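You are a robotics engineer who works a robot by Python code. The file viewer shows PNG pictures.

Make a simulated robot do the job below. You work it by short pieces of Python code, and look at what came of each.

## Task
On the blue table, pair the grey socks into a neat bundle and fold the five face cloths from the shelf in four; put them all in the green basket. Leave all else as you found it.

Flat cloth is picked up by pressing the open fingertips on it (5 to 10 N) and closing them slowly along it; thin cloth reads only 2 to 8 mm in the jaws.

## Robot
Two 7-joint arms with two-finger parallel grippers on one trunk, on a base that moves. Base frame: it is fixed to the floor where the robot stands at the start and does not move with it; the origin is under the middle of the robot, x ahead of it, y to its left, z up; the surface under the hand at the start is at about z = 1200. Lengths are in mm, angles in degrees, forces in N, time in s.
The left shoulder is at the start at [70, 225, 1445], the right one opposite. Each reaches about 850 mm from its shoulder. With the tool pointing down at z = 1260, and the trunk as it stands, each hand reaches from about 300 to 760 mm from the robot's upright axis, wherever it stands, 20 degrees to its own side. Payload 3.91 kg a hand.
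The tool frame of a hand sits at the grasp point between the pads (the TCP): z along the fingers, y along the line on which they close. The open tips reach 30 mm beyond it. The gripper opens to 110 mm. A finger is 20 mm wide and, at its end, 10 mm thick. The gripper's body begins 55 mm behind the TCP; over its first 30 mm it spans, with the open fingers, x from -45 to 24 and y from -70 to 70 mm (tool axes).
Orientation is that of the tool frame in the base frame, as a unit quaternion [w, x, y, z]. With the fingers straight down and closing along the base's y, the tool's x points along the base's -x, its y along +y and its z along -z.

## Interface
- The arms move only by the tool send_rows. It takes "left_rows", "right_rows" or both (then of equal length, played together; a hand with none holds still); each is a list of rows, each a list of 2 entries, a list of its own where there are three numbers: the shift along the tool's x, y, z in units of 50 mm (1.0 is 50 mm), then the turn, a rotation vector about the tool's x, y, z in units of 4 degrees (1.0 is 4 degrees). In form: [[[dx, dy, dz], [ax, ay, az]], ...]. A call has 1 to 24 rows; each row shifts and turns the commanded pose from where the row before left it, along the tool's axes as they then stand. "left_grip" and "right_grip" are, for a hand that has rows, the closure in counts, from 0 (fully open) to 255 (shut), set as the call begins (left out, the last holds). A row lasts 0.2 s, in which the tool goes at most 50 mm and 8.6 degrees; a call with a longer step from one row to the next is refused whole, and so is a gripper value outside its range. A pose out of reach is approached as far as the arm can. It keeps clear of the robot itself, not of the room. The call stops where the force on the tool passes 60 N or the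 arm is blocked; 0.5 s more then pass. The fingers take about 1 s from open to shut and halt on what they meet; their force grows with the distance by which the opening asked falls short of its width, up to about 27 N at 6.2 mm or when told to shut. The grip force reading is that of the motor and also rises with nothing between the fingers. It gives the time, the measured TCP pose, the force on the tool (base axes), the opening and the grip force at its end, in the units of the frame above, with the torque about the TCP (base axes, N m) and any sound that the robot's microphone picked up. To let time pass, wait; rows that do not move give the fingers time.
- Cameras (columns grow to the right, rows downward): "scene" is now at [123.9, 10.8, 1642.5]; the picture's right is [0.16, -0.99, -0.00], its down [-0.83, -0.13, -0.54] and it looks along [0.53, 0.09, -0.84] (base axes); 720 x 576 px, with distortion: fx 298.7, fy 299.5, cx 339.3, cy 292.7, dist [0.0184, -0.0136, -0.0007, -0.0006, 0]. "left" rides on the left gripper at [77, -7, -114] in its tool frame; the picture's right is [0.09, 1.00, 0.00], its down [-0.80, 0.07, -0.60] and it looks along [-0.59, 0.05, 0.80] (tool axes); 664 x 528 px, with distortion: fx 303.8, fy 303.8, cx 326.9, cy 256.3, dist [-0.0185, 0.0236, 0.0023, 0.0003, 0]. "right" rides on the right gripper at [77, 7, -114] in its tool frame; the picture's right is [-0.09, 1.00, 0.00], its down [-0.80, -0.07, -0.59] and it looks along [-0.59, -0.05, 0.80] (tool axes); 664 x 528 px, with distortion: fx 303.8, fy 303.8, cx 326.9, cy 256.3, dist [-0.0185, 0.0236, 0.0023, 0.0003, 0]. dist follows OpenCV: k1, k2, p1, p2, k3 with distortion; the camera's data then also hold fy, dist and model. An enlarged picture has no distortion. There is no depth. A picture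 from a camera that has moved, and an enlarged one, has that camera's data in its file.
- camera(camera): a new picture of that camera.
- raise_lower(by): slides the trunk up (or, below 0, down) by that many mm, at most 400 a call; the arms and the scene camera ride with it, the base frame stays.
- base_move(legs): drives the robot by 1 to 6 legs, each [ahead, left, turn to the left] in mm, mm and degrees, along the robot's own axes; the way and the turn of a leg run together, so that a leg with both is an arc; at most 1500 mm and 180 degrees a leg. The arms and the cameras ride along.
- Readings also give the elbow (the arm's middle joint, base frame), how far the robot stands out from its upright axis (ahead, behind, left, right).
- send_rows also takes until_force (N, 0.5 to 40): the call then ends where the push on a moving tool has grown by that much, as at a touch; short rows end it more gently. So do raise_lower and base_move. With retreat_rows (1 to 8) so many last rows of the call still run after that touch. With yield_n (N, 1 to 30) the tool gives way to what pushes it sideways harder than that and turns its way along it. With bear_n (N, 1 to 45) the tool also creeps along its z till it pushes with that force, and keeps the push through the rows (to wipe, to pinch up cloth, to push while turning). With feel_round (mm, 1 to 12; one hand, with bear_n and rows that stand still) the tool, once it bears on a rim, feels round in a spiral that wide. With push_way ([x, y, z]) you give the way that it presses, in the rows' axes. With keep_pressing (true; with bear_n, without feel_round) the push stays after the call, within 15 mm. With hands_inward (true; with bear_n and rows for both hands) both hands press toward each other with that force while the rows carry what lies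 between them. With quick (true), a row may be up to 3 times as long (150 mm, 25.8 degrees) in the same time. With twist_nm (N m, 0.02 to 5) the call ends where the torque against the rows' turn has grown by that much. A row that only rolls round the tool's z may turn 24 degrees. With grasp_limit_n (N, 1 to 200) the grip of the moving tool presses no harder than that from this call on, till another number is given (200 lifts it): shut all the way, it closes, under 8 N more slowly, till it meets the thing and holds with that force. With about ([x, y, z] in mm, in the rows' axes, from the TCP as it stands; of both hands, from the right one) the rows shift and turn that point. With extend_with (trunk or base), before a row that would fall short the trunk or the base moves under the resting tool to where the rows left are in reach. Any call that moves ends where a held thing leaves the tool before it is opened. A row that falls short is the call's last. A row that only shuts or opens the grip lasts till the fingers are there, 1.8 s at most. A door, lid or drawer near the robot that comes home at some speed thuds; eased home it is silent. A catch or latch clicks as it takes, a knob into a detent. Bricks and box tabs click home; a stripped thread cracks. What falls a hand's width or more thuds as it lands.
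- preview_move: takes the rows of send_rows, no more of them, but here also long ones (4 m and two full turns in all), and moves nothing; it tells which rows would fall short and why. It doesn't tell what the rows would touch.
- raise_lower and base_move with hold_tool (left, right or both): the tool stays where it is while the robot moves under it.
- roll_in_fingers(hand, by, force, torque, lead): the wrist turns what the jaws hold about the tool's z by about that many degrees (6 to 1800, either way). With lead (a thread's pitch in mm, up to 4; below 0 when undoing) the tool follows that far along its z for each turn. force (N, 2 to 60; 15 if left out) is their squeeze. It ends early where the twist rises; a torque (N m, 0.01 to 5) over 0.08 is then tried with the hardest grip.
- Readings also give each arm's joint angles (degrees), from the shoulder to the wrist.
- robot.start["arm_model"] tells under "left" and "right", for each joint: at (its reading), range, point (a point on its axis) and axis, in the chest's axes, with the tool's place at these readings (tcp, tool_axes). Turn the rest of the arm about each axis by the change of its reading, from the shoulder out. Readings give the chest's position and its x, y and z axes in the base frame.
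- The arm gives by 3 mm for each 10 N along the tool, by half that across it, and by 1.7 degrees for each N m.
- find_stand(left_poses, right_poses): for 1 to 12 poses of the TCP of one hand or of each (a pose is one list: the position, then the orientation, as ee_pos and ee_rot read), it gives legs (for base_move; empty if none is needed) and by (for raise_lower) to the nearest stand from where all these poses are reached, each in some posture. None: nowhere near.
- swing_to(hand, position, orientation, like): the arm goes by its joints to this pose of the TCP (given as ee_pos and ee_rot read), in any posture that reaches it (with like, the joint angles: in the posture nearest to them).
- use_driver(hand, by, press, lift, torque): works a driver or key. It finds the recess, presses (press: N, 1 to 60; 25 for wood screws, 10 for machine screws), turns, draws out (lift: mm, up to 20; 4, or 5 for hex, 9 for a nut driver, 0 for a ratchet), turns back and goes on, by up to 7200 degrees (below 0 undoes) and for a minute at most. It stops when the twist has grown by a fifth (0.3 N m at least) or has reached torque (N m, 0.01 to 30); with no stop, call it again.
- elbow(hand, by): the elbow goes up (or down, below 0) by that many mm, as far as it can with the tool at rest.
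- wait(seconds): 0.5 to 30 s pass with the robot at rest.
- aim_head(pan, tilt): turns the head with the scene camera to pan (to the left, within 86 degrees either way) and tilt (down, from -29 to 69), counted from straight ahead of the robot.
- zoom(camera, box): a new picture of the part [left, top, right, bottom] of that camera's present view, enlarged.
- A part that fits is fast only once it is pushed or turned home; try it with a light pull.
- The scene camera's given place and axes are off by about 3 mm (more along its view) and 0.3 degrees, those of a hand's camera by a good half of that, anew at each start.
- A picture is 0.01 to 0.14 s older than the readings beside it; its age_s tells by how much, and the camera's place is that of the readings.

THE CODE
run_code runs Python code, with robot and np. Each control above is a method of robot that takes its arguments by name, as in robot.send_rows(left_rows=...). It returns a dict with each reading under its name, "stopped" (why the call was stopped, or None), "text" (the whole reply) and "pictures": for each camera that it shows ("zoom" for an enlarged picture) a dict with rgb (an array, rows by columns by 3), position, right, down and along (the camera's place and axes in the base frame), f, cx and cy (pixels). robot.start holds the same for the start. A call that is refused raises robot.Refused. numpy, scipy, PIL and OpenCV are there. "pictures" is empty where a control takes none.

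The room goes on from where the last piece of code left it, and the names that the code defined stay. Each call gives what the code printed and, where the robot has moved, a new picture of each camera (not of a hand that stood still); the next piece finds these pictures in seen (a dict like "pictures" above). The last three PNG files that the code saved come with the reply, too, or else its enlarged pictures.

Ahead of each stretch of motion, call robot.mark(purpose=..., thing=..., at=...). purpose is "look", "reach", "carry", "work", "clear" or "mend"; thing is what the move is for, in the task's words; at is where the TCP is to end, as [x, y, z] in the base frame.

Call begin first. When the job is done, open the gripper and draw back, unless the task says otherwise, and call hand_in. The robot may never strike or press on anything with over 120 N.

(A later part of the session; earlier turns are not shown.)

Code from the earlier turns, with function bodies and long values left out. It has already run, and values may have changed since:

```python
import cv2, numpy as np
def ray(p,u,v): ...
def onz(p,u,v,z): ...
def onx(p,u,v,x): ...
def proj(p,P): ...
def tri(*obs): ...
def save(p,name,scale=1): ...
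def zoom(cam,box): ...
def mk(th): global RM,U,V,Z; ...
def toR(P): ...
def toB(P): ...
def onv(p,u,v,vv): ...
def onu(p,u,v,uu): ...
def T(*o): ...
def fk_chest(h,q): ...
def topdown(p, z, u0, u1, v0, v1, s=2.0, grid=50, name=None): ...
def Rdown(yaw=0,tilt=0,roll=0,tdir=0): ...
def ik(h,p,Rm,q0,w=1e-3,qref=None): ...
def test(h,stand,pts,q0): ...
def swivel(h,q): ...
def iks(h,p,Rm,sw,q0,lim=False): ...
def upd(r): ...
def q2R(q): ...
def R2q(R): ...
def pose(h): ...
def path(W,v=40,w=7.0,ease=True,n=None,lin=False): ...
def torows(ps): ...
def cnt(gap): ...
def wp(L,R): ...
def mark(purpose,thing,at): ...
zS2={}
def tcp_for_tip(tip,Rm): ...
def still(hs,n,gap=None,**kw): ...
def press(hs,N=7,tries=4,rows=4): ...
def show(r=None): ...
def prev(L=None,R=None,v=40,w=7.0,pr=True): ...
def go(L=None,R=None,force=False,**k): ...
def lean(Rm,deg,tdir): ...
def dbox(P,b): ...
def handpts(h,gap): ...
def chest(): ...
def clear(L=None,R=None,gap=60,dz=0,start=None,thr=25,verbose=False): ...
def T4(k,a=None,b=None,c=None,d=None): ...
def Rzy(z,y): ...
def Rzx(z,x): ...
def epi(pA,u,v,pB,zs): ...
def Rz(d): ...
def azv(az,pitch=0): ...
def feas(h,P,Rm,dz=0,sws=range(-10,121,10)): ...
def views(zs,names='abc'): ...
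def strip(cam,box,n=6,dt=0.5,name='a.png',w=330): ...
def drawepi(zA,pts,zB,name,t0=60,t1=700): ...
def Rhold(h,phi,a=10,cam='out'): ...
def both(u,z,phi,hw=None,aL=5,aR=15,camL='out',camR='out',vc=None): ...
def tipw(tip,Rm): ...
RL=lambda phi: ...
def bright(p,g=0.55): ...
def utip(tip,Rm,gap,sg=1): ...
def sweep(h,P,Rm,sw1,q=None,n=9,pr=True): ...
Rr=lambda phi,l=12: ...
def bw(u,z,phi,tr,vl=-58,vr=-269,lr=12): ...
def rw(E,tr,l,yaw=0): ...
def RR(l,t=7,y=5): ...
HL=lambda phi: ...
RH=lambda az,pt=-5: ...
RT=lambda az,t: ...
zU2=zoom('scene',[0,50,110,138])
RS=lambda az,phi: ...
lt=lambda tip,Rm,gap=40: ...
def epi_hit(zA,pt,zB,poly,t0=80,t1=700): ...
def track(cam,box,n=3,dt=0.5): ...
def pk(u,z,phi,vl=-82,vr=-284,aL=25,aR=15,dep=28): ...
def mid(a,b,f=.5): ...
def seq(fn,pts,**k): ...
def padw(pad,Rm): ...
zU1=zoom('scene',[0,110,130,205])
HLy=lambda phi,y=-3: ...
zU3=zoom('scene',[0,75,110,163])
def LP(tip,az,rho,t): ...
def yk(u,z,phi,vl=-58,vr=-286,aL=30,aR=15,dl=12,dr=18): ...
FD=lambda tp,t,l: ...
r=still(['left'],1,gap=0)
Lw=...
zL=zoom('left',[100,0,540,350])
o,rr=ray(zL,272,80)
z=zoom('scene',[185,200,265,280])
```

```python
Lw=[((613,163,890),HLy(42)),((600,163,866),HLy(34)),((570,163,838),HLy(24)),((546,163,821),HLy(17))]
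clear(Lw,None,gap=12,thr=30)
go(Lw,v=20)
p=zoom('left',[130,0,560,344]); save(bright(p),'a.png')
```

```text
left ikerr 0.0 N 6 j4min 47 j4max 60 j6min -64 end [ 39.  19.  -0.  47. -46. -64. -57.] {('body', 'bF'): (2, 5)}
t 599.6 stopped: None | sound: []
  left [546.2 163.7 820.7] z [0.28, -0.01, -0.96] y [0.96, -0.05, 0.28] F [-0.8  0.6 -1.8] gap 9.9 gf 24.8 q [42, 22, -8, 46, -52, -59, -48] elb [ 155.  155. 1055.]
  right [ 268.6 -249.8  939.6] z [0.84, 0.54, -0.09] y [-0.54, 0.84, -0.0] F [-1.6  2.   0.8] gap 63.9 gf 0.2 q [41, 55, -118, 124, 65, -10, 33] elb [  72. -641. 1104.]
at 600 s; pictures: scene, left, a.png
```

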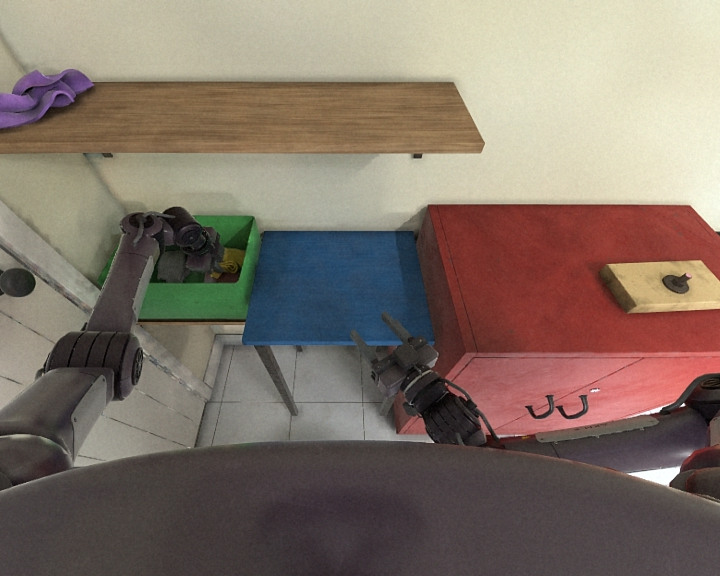

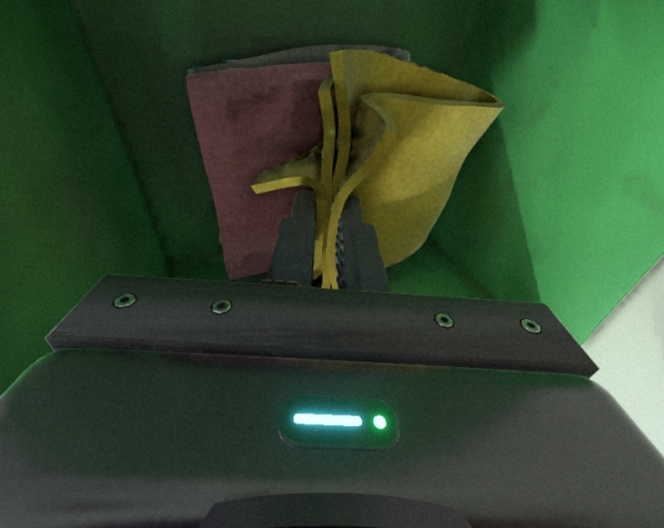

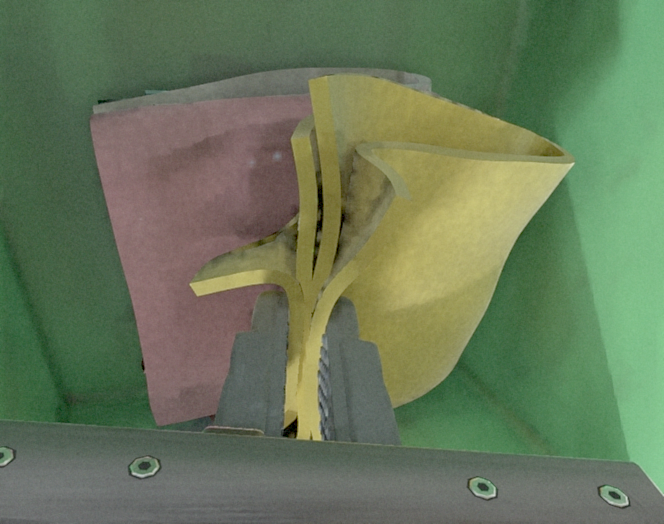

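```python
mark('clear','yellow face cloth',(410,140,975))
go([((547,166,832),HLy(17))],gl=64,n=6,ease=False,quiet=True)
p=zoom('left',[130,0,560,344]); save(bright(p),'a.png')
```

```text
at 601 s; pictures: scene, left, a.png
```

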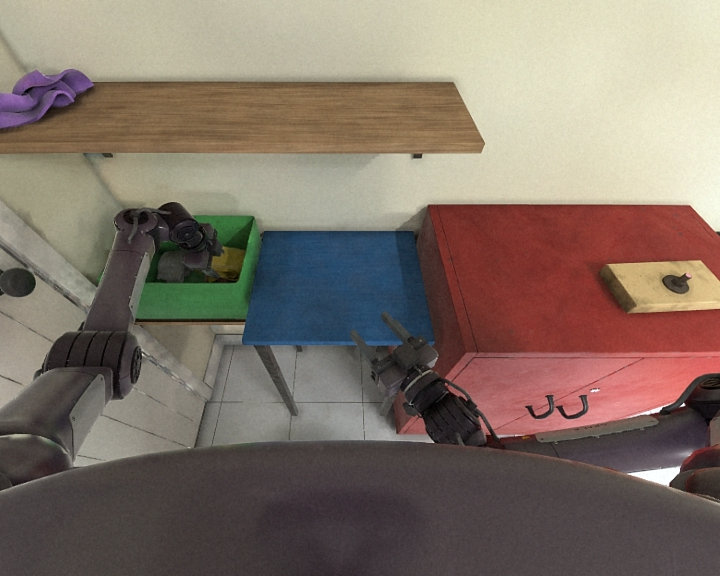

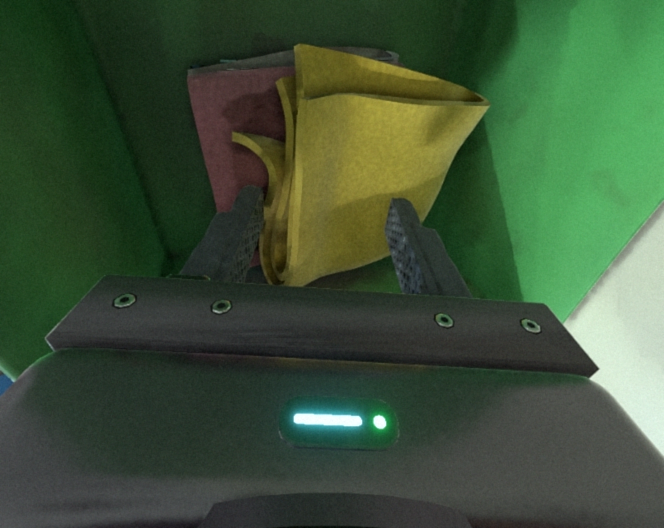

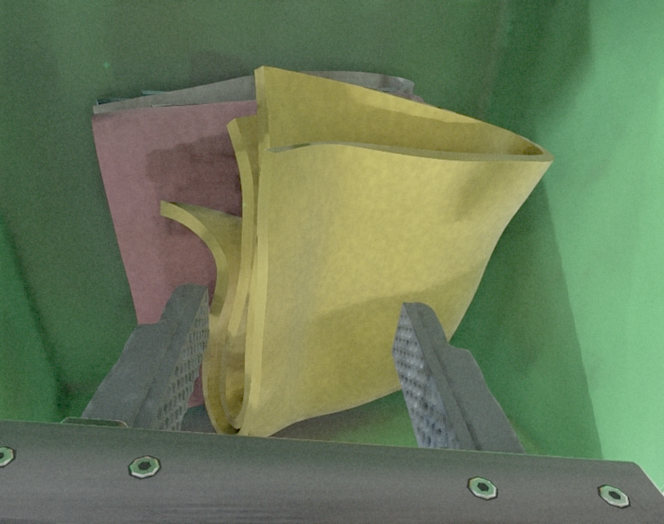

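```python
Lw=[((540,167,858),HLy(19)),((535,168,895),HLy(24))]
clear(Lw,None,gap=64,thr=40)
go(Lw,v=18)
p=zoom('left',[100,0,480,300]); save(bright(p),'a.png')
```

```text
left ikerr 0.0 N 4 j4min 46 j4max 66 j6min -71 end [ 34.  17.  11.  66. -58. -71. -50.] {('fing', 'bF'): (27, 0), ('body', 'bF'): (4, 0)}
t 602.7 stopped: None | sound: []
  left [534.2 167.9 895.3] z [0.41, -0.02, -0.91] y [0.91, -0.05, 0.41] F [-0.9  0.4 -2.2] gap 63.2 gf 0.0 q [36, 24, 2, 65, -66, -64, -36] elb [ 130.  166. 1038.]
  right [ 268.5 -249.6  939.6] z [0.84, 0.54, -0.09] y [-0.54, 0.84, -0.0] F [-1.6  2.1  0.8] gap 63.9 gf 0.0 q [42, 55, -118, 124, 65, -10, 33] elb [  72. -641. 1104.]
at 603 s; pictures: scene, left, a.png
```

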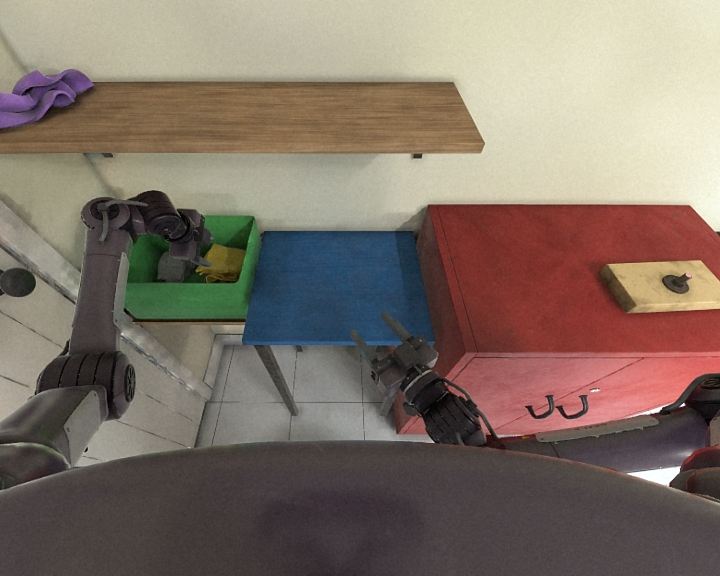

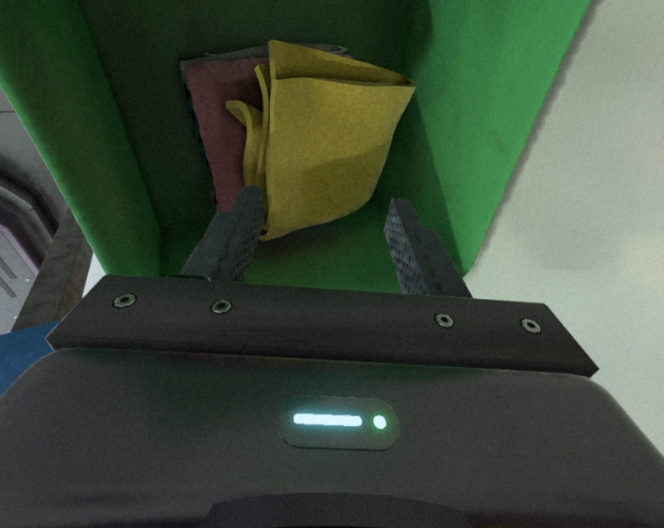

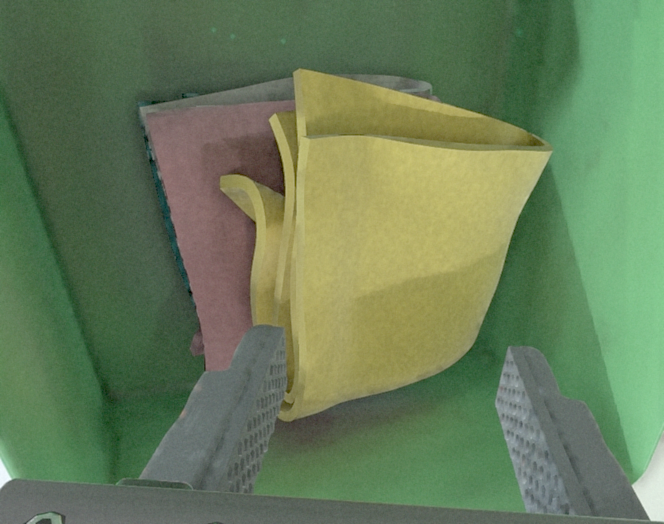

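```python
z=zoom('scene',[185,222,260,282]); save(bright(z,.6),'b.png')
zl=zoom('left',[200,20,440,260]); a=np.array(zl['rgb'],float)/255; a=(a/np.percentile(a,97)).clip(0,1)**0.55; save((a*255).astype(np.uint8),'a.png')
```

```text
at 603 s; pictures: b.png, a.png
```

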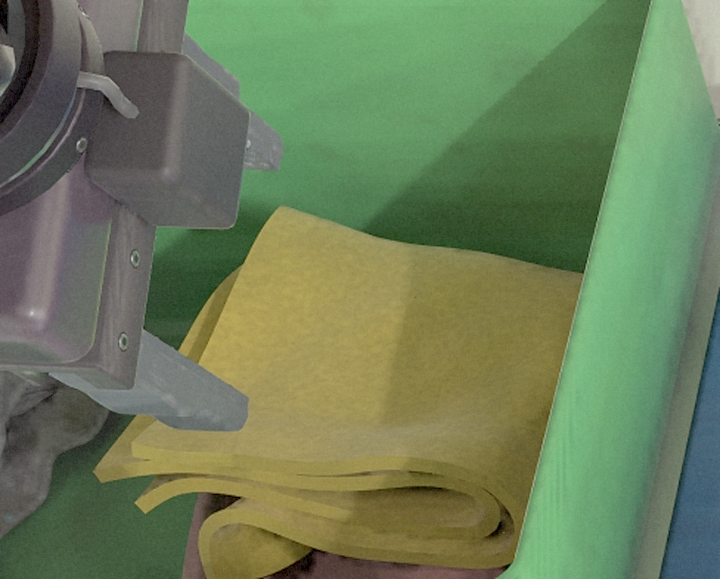

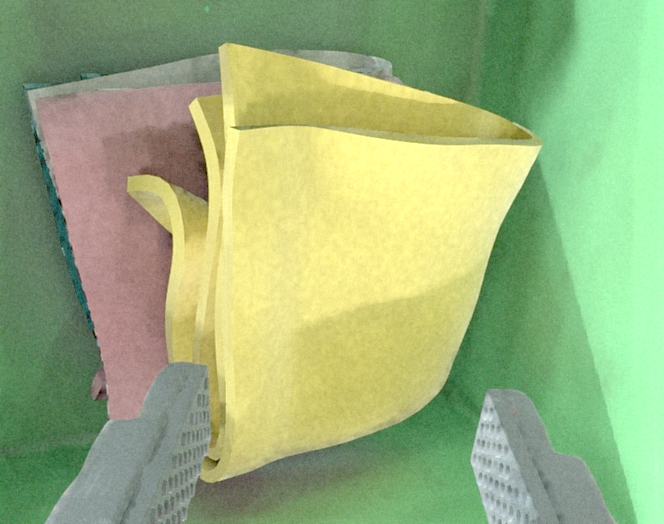

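```python
print('top corner',T((z,133,446),(zl,233,129)))
print('2nd',T((z,95,472),(zl,228,44)))
print('3rd',T((z,136,505),(zl,200,98)))
print('far left',T((z,282,207),(zl,541,147)))
for pt in [(130,182),(165,190),(180,235),(172,300)]: print('bottom edge',epi_hit(zl,pt,z,[(225,590),(208,570),(204,540),(215,518),(240,510),(280,522),(330,545),(420,558),(500,558)],100,320))
for pt in [(230,200),(228,300),(226,400),(215,478)]: print('top edge',epi_hit(zl,pt,z,[(133,450),(200,456),(300,466),(400,462),(460,474),(505,500),(522,535)],100,320))
for zz in (765,775,785): print(toR(onz(zl,430,405,zz)).round(0))
```

```text
top corner (array([545.9, 217.9, 796.8]), [2.3, 2.3])
2nd (array([549.9, 236.3, 780.4]), [1.8, 1.8])
3rd (array([541.7, 223.4, 775.6]), [1.4, 1.4])
far left (array([666.2, 209.4, 775.2]), [0.6, 0.6])
bottom edge (array([520., 200., 758.]), np.float64(16.0))
bottom edge (array([528., 200., 772.]), np.float64(0.2))
bottom edge (array([528., 191., 789.]), np.float64(0.1))
bottom edge (array([522., 176., 800.]), np.float64(0.1))
top edge (array([540., 203., 804.]), np.float64(0.3))
top edge (array([538., 175., 802.]), np.float64(0.2))
top edge (array([534., 144., 807.]), np.float64(0.4))
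top edge (array([526., 120., 814.]), np.float64(0.1))
[640. 102. 765.]
[634. 108. 775.]
[627. 114. 785.]
at 603 s; pictures: none, as the robot has not moved
```

```python
R25=HL(25)
NF=lambda N: (np.array(N,float)+50*R25[:,1]-30*R25[:,2],R25)
Lw=[NF((512,178,813)),NF((532,178,770))]
Ls=[NF((533,200,770)),NF((533,224,771))]
print(prev(Lw+Ls)); clear(Lw+Ls,None,gap=100,thr=30)
mark('mend','yellow face cloth',Ls[-1][0])
go(Lw,gl=100,v=12)
zl=zoom('left',[130,60,400,275]); a=np.array(zl['rgb'],float)/255; a=(a/np.percentile(a,97)).clip(0,1)**0.55; save((a*255).astype(np.uint8),'a.png')
```

```text
True
left ikerr 0.0 N 6 j4min 43 j4max 65 j6min -65 end [ 40.  23.   0.  43. -38. -53. -65.] {('fing', 'bF'): (11, 2), ('body', 'bF'): (7, 2)}
t 604.9 stopped: None | sound: []
  left [564.7 177.9 818.5] z [0.42, -0.0, -0.91] y [0.91, -0.0, 0.42] F [-0.5 -0.1 -2.3] gap 100.3 gf 0.2 q [39, 24, -10, 49, -44, -50, -49] elb [ 141.  165. 1048.]
  right [ 268.5 -249.6  939.6] z [0.84, 0.54, -0.09] y [-0.54, 0.84, -0.0] F [-1.6  2.   0.8] gap 63.9 gf 0.0 q [41, 55, -118, 124, 65, -10, 33] elb [  72. -641. 1104.]
at 605 s; pictures: scene, left, a.png
```

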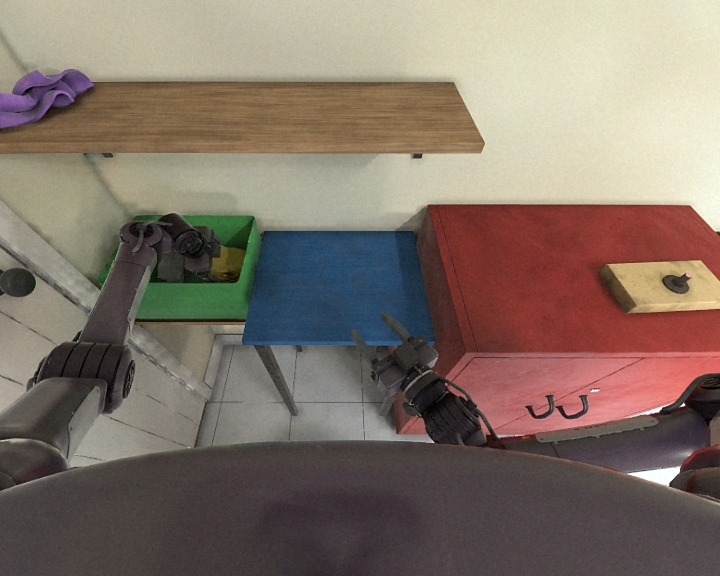

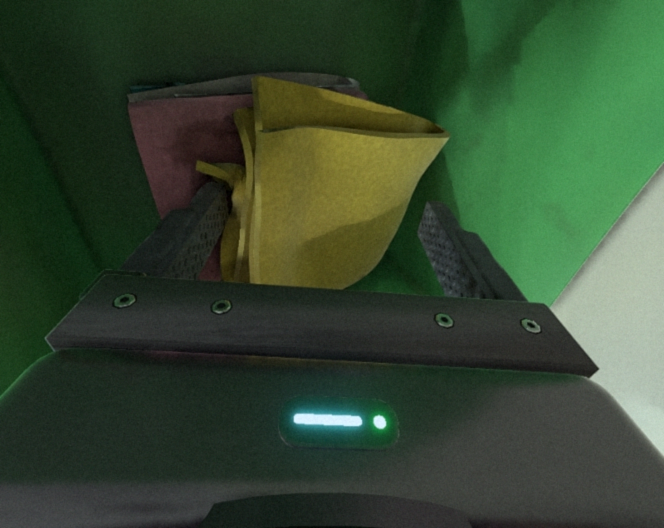

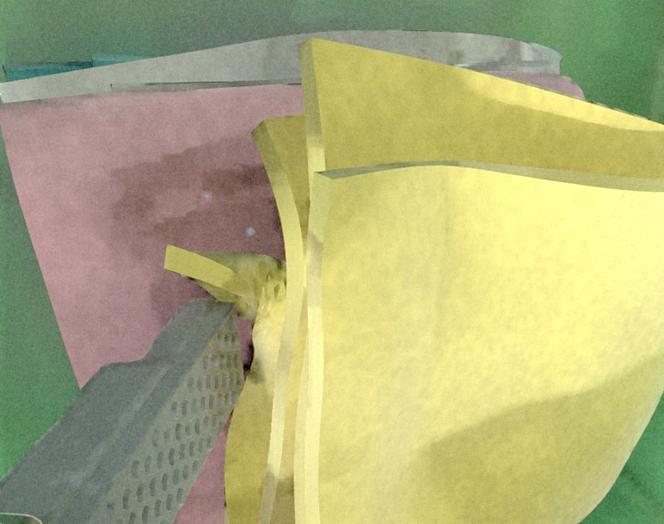

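```python
go([NF((530,198,769)),NF((531,216,769))],v=10)
zl=zoom('left',[130,60,400,275]); a=np.array(zl['rgb'],float)/255; a=(a/np.percentile(a,97)).clip(0,1)**0.55; save((a*255).astype(np.uint8),'a.png')
z=zoom('scene',[185,232,260,292]); save(bright(z,.6),'b.png')
```

```text
t 606.6 stopped: None | sound: []
  left [563.5 216.4 817.3] z [0.42, -0.0, -0.91] y [0.91, -0.0, 0.42] F [-1.   0.1 -1. ] gap 100.3 gf 0.2 q [41, 27, -10, 44, -44, -47, -52] elb [ 145.  178. 1059.]
  right [ 268.5 -249.5  939.6] z [0.84, 0.54, -0.09] y [-0.54, 0.84, -0.0] F [-1.6  2.   0.8] gap 63.9 gf 0.1 q [41, 55, -118, 124, 65, -10, 33] elb [  72. -641. 1104.]
at 607 s; pictures: scene, left, a.png, b.png
```

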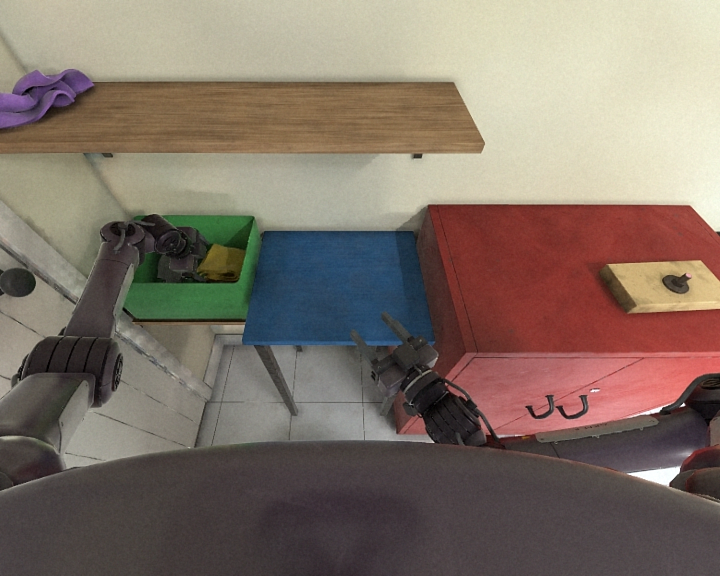

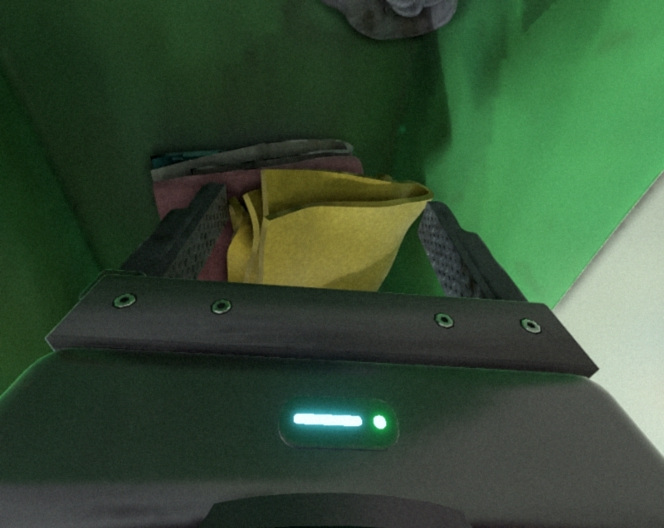

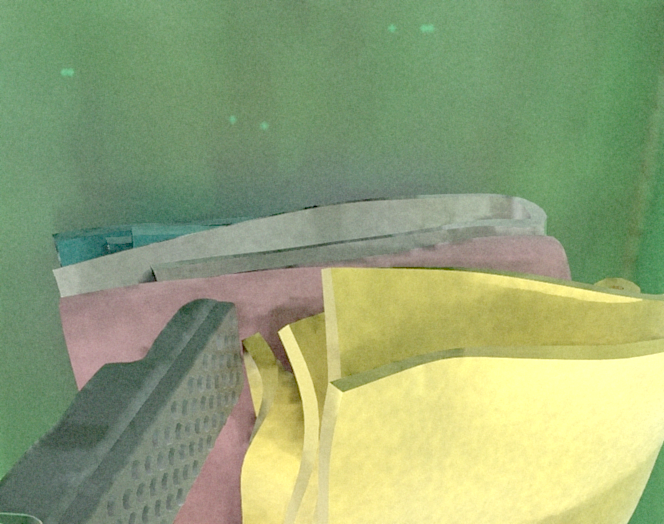

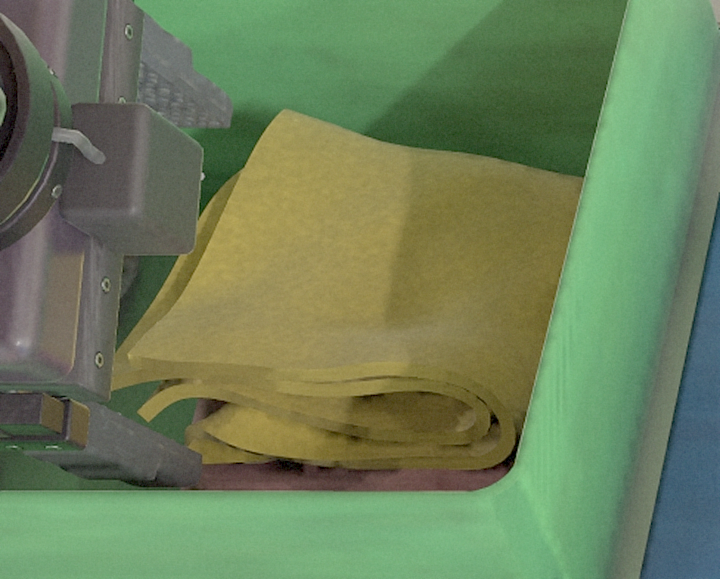

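```python
p0,R0=pose('left')
Lw=[(p0-45*R0[:,2]+[-3,0,0],R0),((520,195,915),HL(34)),((392,160,962),HL(58))]
print(prev(Lw)); clear(Lw,None,gap=100,thr=40)
mark('clear','yellow face cloth',Lw[-1][0])
go(Lw[:2],v=30,quiet=True)
zl=zoom('left',[100,0,480,300]); save(bright(zl),'a.png')
go(Lw[2:],gl=34,v=40,quiet=True)
mark('reach','purple face cloth',(588,328,1265))
r=upd(robot.raise_lower(by=194)); show(r)
Lw=[((372,195,1265),RS(8,70)),((440,255,1335),RS(15,60)),((535,300,1325),RS(20,42))]
print(prev(Lw)); clear(Lw,None,gap=34,thr=50)
for az in (10,20,30):
  for ph in (20,28,36): print(az,ph,feas('left',*tipw((598,335,1237),RS(az,ph)),sws=range(0,61,30)))
```

```text
True
left ikerr 0.0 N 10 j4min 42 j4max 122 j6min -60 end [-17.  21.  20. 122. -35. -42. -50.] {('fing', 'bF'): (7, 2), ('body', 'bF'): (4, 1)}
t 612.8 stopped: None | sound: []
  left [ 392.7  160.2 1155. ] z [0.85, 0.0, -0.53] y [0.53, 0.01, 0.85] F [ 0.1  0.6 -1.1] gap 34.3 gf 0.0 q [-20, 28, 17, 123, -31, -40, -45] elb [-116.  192. 1191.]
  right [ 269.1 -249.1 1133. ] z [0.84, 0.54, -0.09] y [-0.54, 0.84, -0.0] F [-2.3  1.3  0.1] gap 63.9 gf 0.1 q [41, 55, -118, 124, 64, -10, 34] elb [  72. -641. 1297.]
True
left ikerr 0.0 N 13 j4min 74 j4max 134 j6min -48 end [ 59.  52. -21.  74. -79. -48.   8.] {('fing', 'shelf'): (38, 0), ('cam', 'frame'): (33, 12), ('fore', 'lwall'): (41, 8), ('upper', 'lwall'): (44, 8)}
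10 20 [(0, [69, 26, 15, 35, -30, -86, -80]), (30, [77, 31, 4, 21, -49, -77, -61]), (60, [83, 32, -5, 13, -53, -71, -56])]
10 28 [(0, [61, 26, 19, 46, -43, -82, -69]), (30, [69, 35, -1, 33, -64, -66, -43]), (60, [78, 39, -27, 27, -70, -46, -29])]
10 36 [(0, [53, 26, 22, 56, -47, -75, -64]), (30, [59, 39, -3, 48, -65, -56, -35]), (60, [70, 49, -37, 47, -67, -33, -16])]
20 20 [(0, [67, 25, 12, 38, -24, -88, -74]), (30, [76, 31, 1, 24, -49, -78, -49]), (60, [82, 32, -10, 15, -54, -70, -42])]
20 28 [(0, [58, 24, 16, 52, -31, -84, -67]), (30, [68, 34, -4, 37, -62, -68, -32]), (60, [78, 39, -31, 31, -70, -48, -16])]
20 36 [(0, [49, 23, 18, 62, -31, -79, -66]), (30, [57, 38, -4, 53, -61, -62, -27]), (60, [69, 48, -37, 50, -66, -40, -5])]
30 20 [(0, [66, 24, 8, 41, -13, -89, -71]), (30, [76, 30, -2, 25, -47, -79, -39]), (60, [82, 31, -13, 16, -54, -71, -31])]
30 28 [(0, [56, 23, 10, 55, -12, -86, -72]), (30, [67, 33, -5, 40, -59, -72, -24]), (60, [78, 38, -32, 32, -69, -53, -6])]
30 36 [(0, [48, 21, 11, 65, -4, -81, -77]), (30, [57, 36, -5, 55, -56, -68, -20]), (60, [70, 46, -38, 50, -66, -47, 4])]
at 613 s; pictures: scene, right, left, a.png
```

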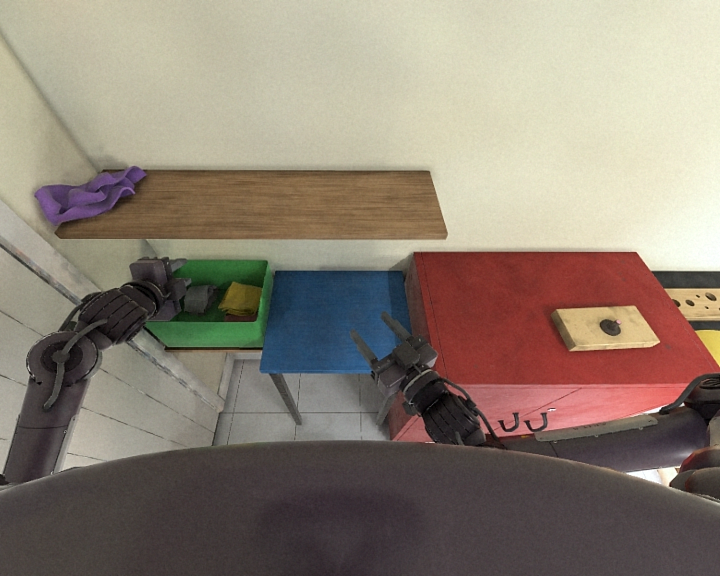

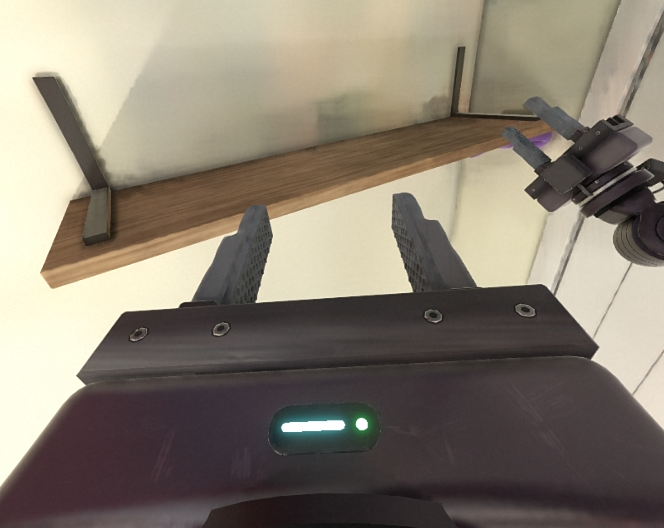

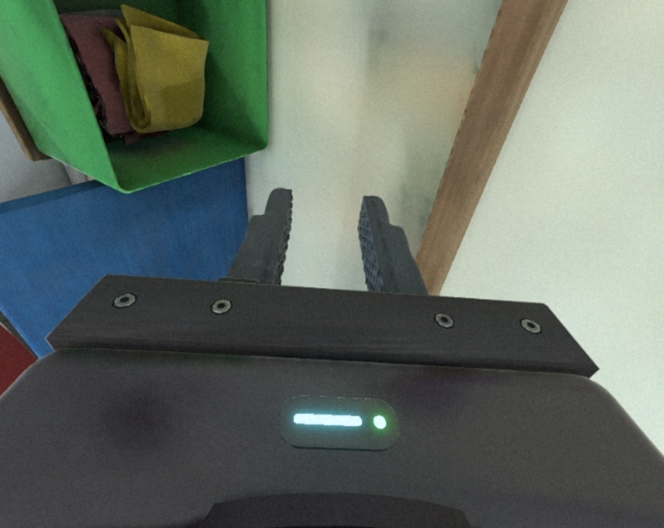

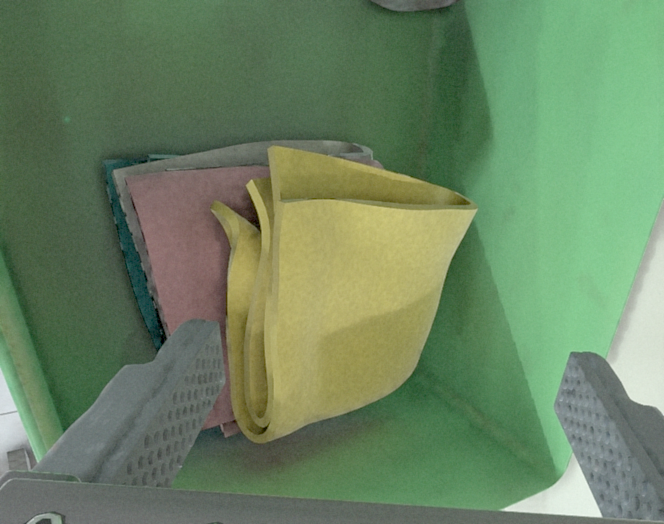

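```python
p=robot.camera(camera='scene')['pictures']['scene']; save(p,'s0.png',1.4)
save(bright(zU2) if callable(bright) else zU2,'u2.png'); save(bright(zU3),'u3.png')
print(pose('left'),pose('right'),chest())
clear(Lw,None,gap=34,thr=60)
```

```text
(array([ 392.7,  160.2, 1155. ]), array([[-0. ,  0.5,  0.8],
       [ 1. ,  0. ,  0. ],
       [-0. ,  0.8, -0.5]])) (array([ 269.1, -249.1, 1133. ]), array([[-0.1, -0.5,  0.8],
       [-0. ,  0.8,  0.5],
       [-1. , -0. , -0.1]])) [-112.1 -180.2 1443.2]
left ikerr 0.0 N 13 j4min 74 j4max 134 j6min -48 end [ 59.  52. -21.  74. -79. -48.   8.] {('fing', 'shelf'): (38, 0), ('cam', 'lwall'): (51, 12), ('cam', 'frame'): (33, 12), ('fore', 'lwall'): (41, 8), ('fore', 'frame'): (50, 12), ('upper', 'lwall'): (44, 8)}
at 613 s; pictures: s0.png, u2.png, u3.png
```

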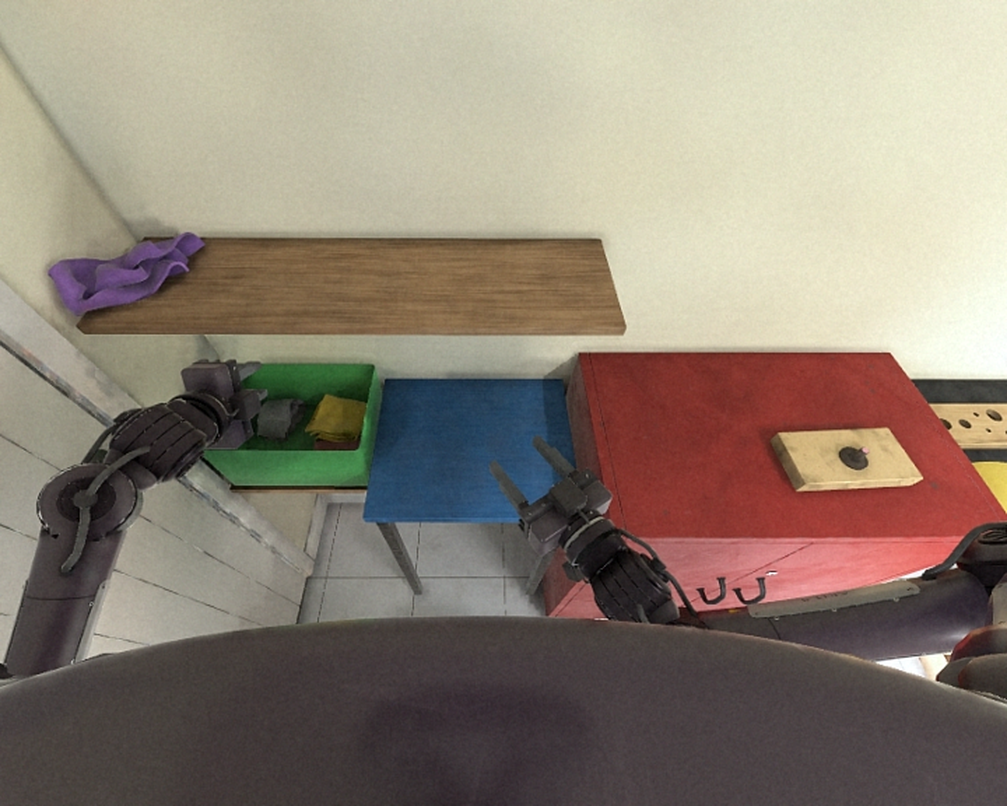

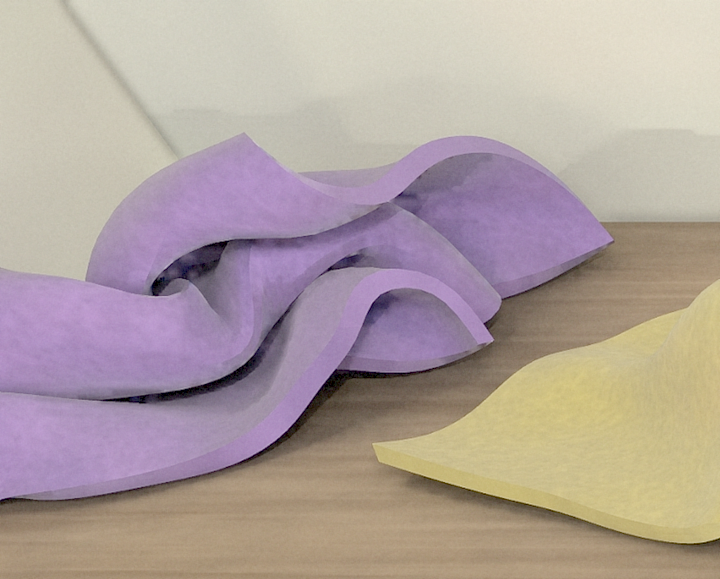

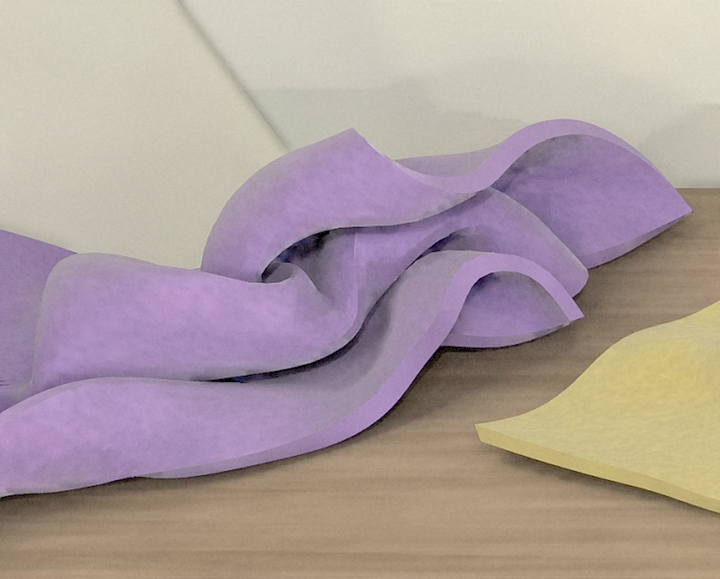

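```python
mark('reach','purple face cloth',(590,330,1255))
r=go(Lw,None,gl=32); show(r)
pl=r['pictures']['left'] if 'left' in r['pictures'] else robot.camera(camera='left')['pictures']['left']
q=proj(pl,toB(np.array([[606,337,1250.]])))[0]; print(q)
zV1=zoom('left',[q[0]-130,q[1]-105,q[0]+130,q[1]+105]); save(bright(zV1),'v1.png')
```

```text
t 615.8 stopped: None | sound: []
  left [ 535.7  298.8 1325.4] z [0.63, 0.23, -0.74] y [0.7, 0.25, 0.67] F [-0.5  0.3 -2.1] gap 31.3 gf 0.0 q [58, 52, -19, 75, -81, -49, 9] elb [ 125.  277. 1359.]
  right [ 268.8 -248.5 1133.7] z [0.84, 0.54, -0.09] y [-0.54, 0.84, -0.0] F [-3.   0.2 -0.8] gap 63.9 gf 0.1 q [41, 55, -118, 124, 65, -10, 33] elb [  72. -641. 1297.]
t 615.8 stopped: None | sound: []
  left [ 535.7  298.8 1325.4] z [0.63, 0.23, -0.74] y [0.7, 0.25, 0.67] F [-0.5  0.3 -2.1] gap 31.3 gf 0.0 q [58, 52, -19, 75, -81, -49, 9] elb [ 125.  277. 1359.]
  right [ 268.8 -248.5 1133.7] z [0.84, 0.54, -0.09] y [-0.54, 0.84, -0.0] F [-3.   0.2 -0.8] gap 63.9 gf 0.1 q [41, 55, -118, 124, 65, -10, 33] elb [  72. -641. 1297.]
[337.6 145.2]
at 616 s; pictures: scene, left, v1.png
```

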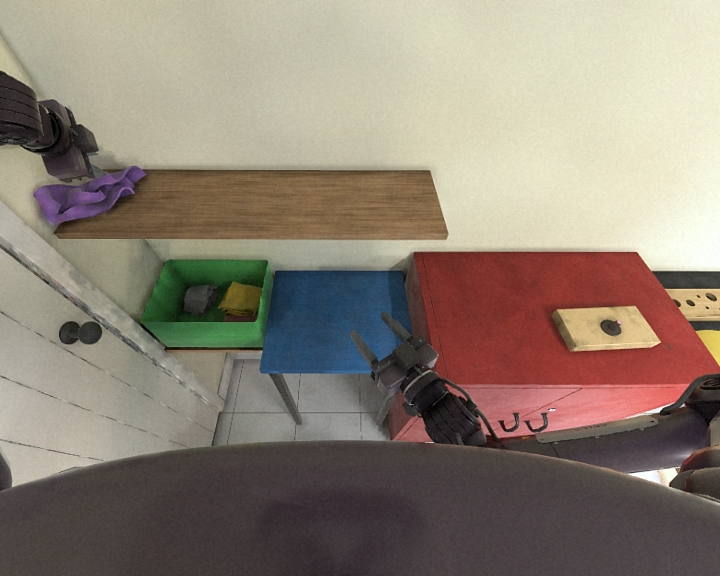

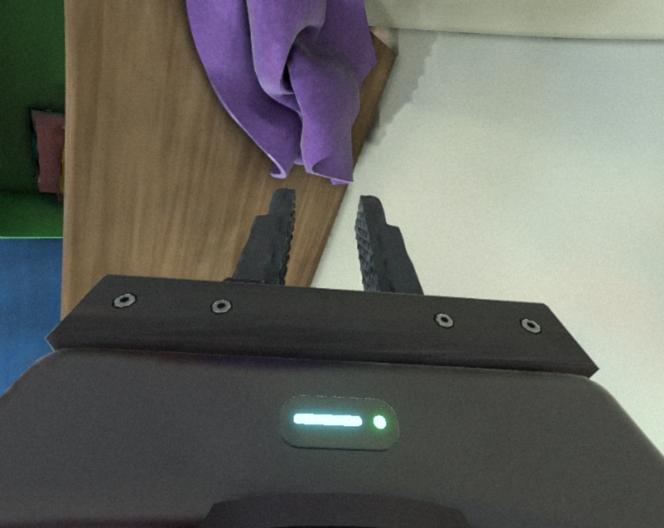

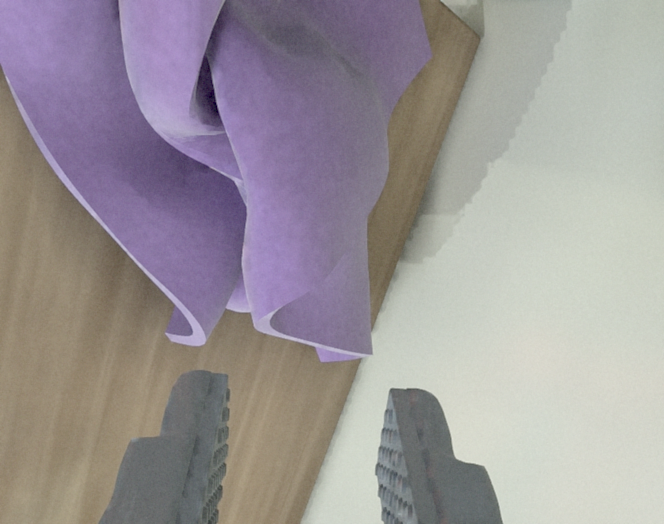

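```python
zV2=zoom('left',[265,55,395,195])
a=np.array(zV2['rgb'],np.uint8)
lab=cv2.cvtColor(a,cv2.COLOR_RGB2LAB); cl=cv2.createCLAHE(4,(4,4)); lab[...,0]=cl.apply(lab[...,0]); b=cv2.cvtColor(lab,cv2.COLOR_LAB2RGB)
save(b,'v2c.png',1.5)
drawepi(zU3,[(353,128),(300,150),(240,185),(207,245),(430,186),(398,162)],zV2,'e')
print(a.shape)
```

```text
(524, 664, 3)
at 616 s; pictures: v2c.png, e1.png, e2.png
```

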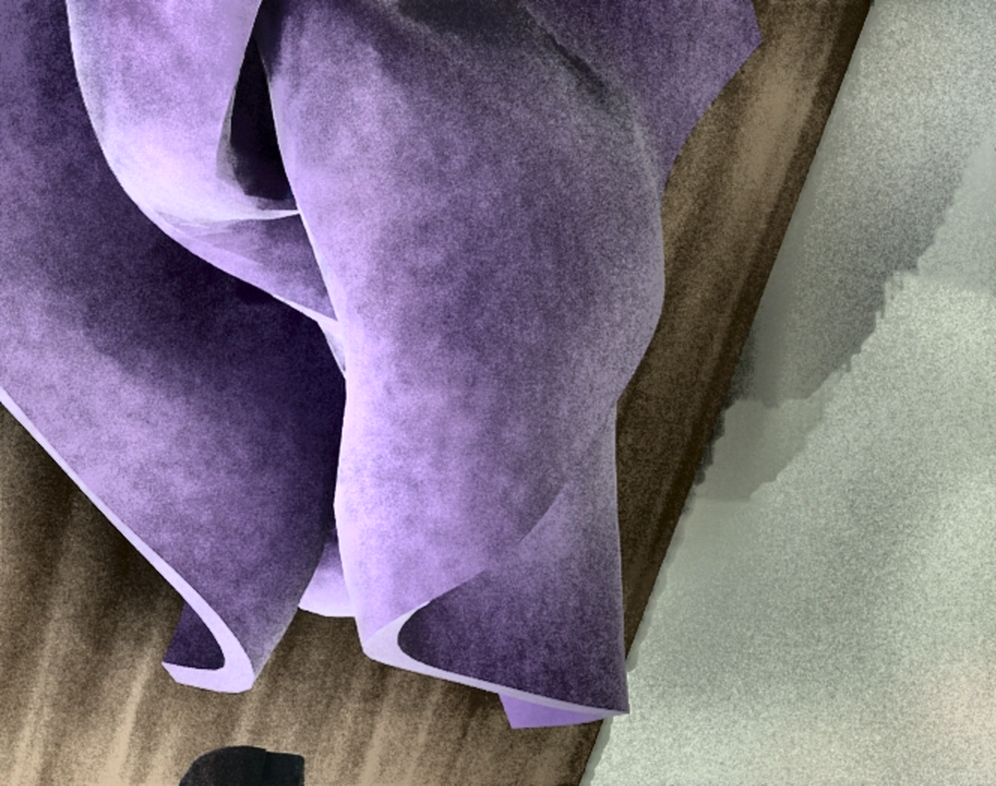

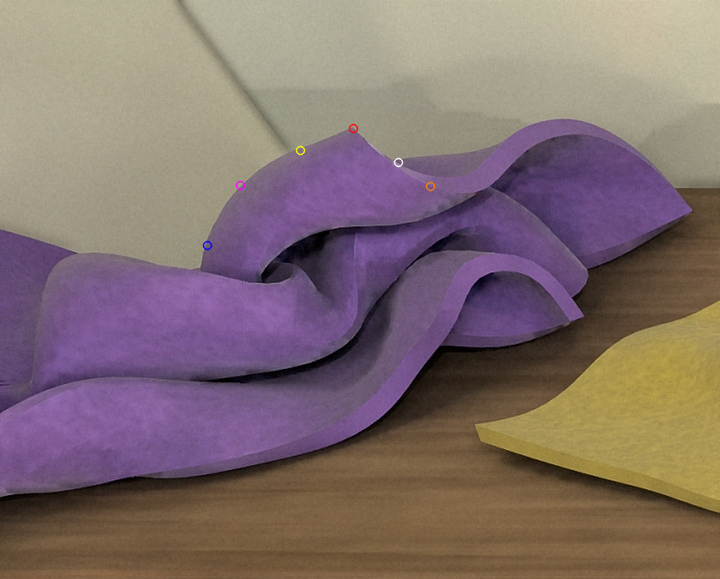

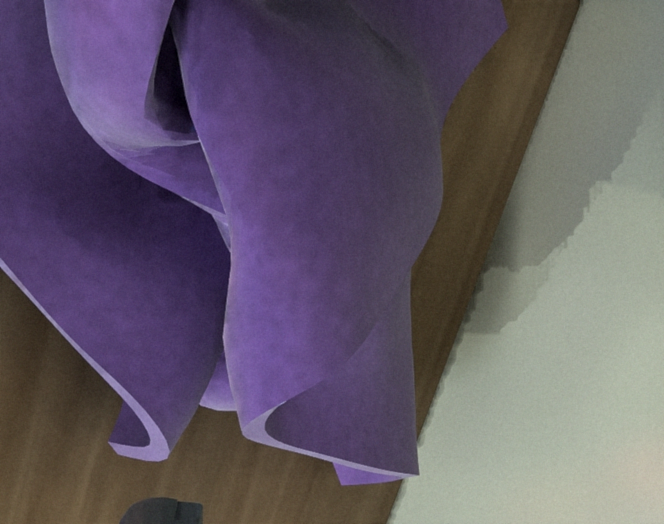

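```python
for z in (zU1,zU2,zU3,zS2['purple'],zV2): print(toR(z['position']).round(0))
drawepi(zU3,[(353,128),(300,150),(240,185),(207,245),(430,186),(398,162),(691,211)],zV2,'e',200,1500)
zS=zoom('scene',[25,150,155,250]); save(bright(zS),'zs.png')
```

```text
[  10. -181. 1551.]
[  12. -180. 1447.]
[  11. -180. 1485.]
[  86. -145. 1645.]
[ 435.  342. 1407.]
at 616 s; pictures: e1.png, e2.png, zs.png
```

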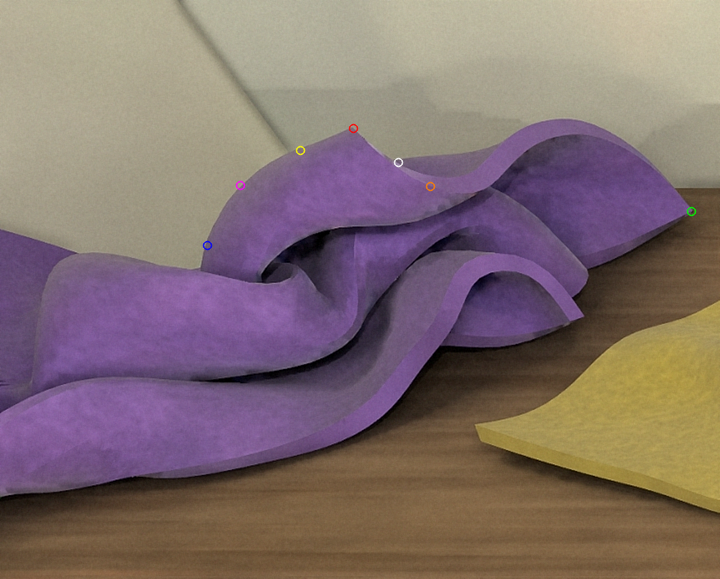

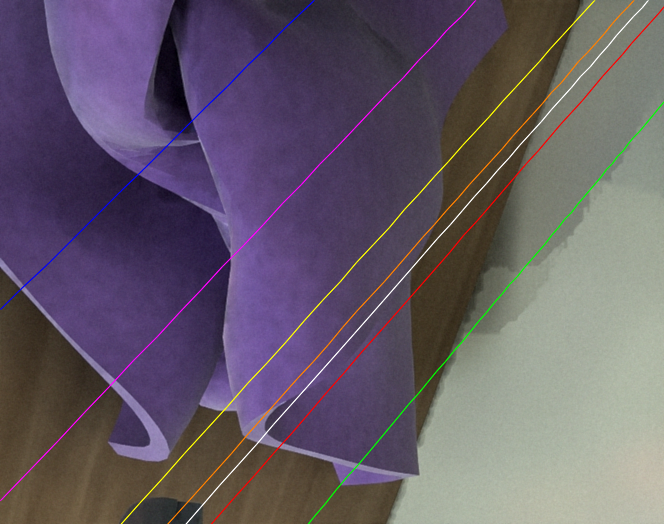

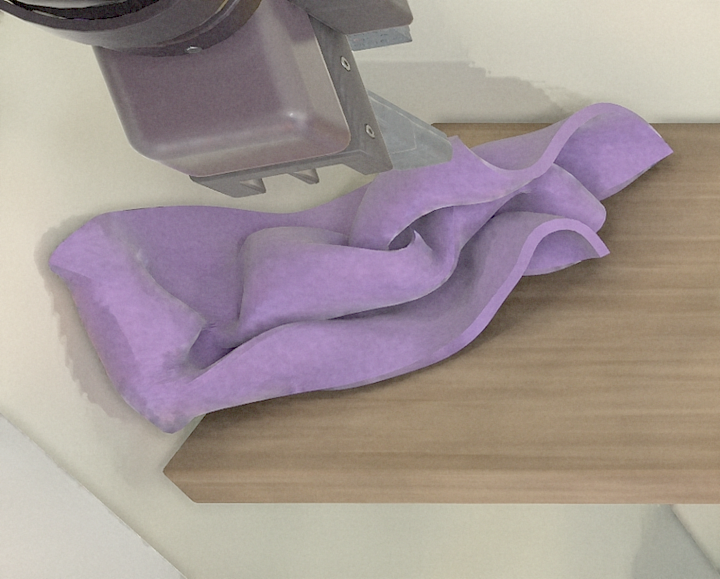

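```python
zV3=zoom('left',[262,140,372,200]); save(bright(zV3),'v3.png',1.4)
zS3=zoom('scene',[112,160,152,200]); save(bright(zS3),'s3.png',1.2)
topdown(pl,1205,500,720,260,440,s=4,grid=20,name='td.png')
print(zV3['rgb'].shape,zS3['rgb'].shape)
```

```text
(524, 664, 3) (579, 720, 3)
at 616 s; pictures: v3.png, s3.png, td.png
```

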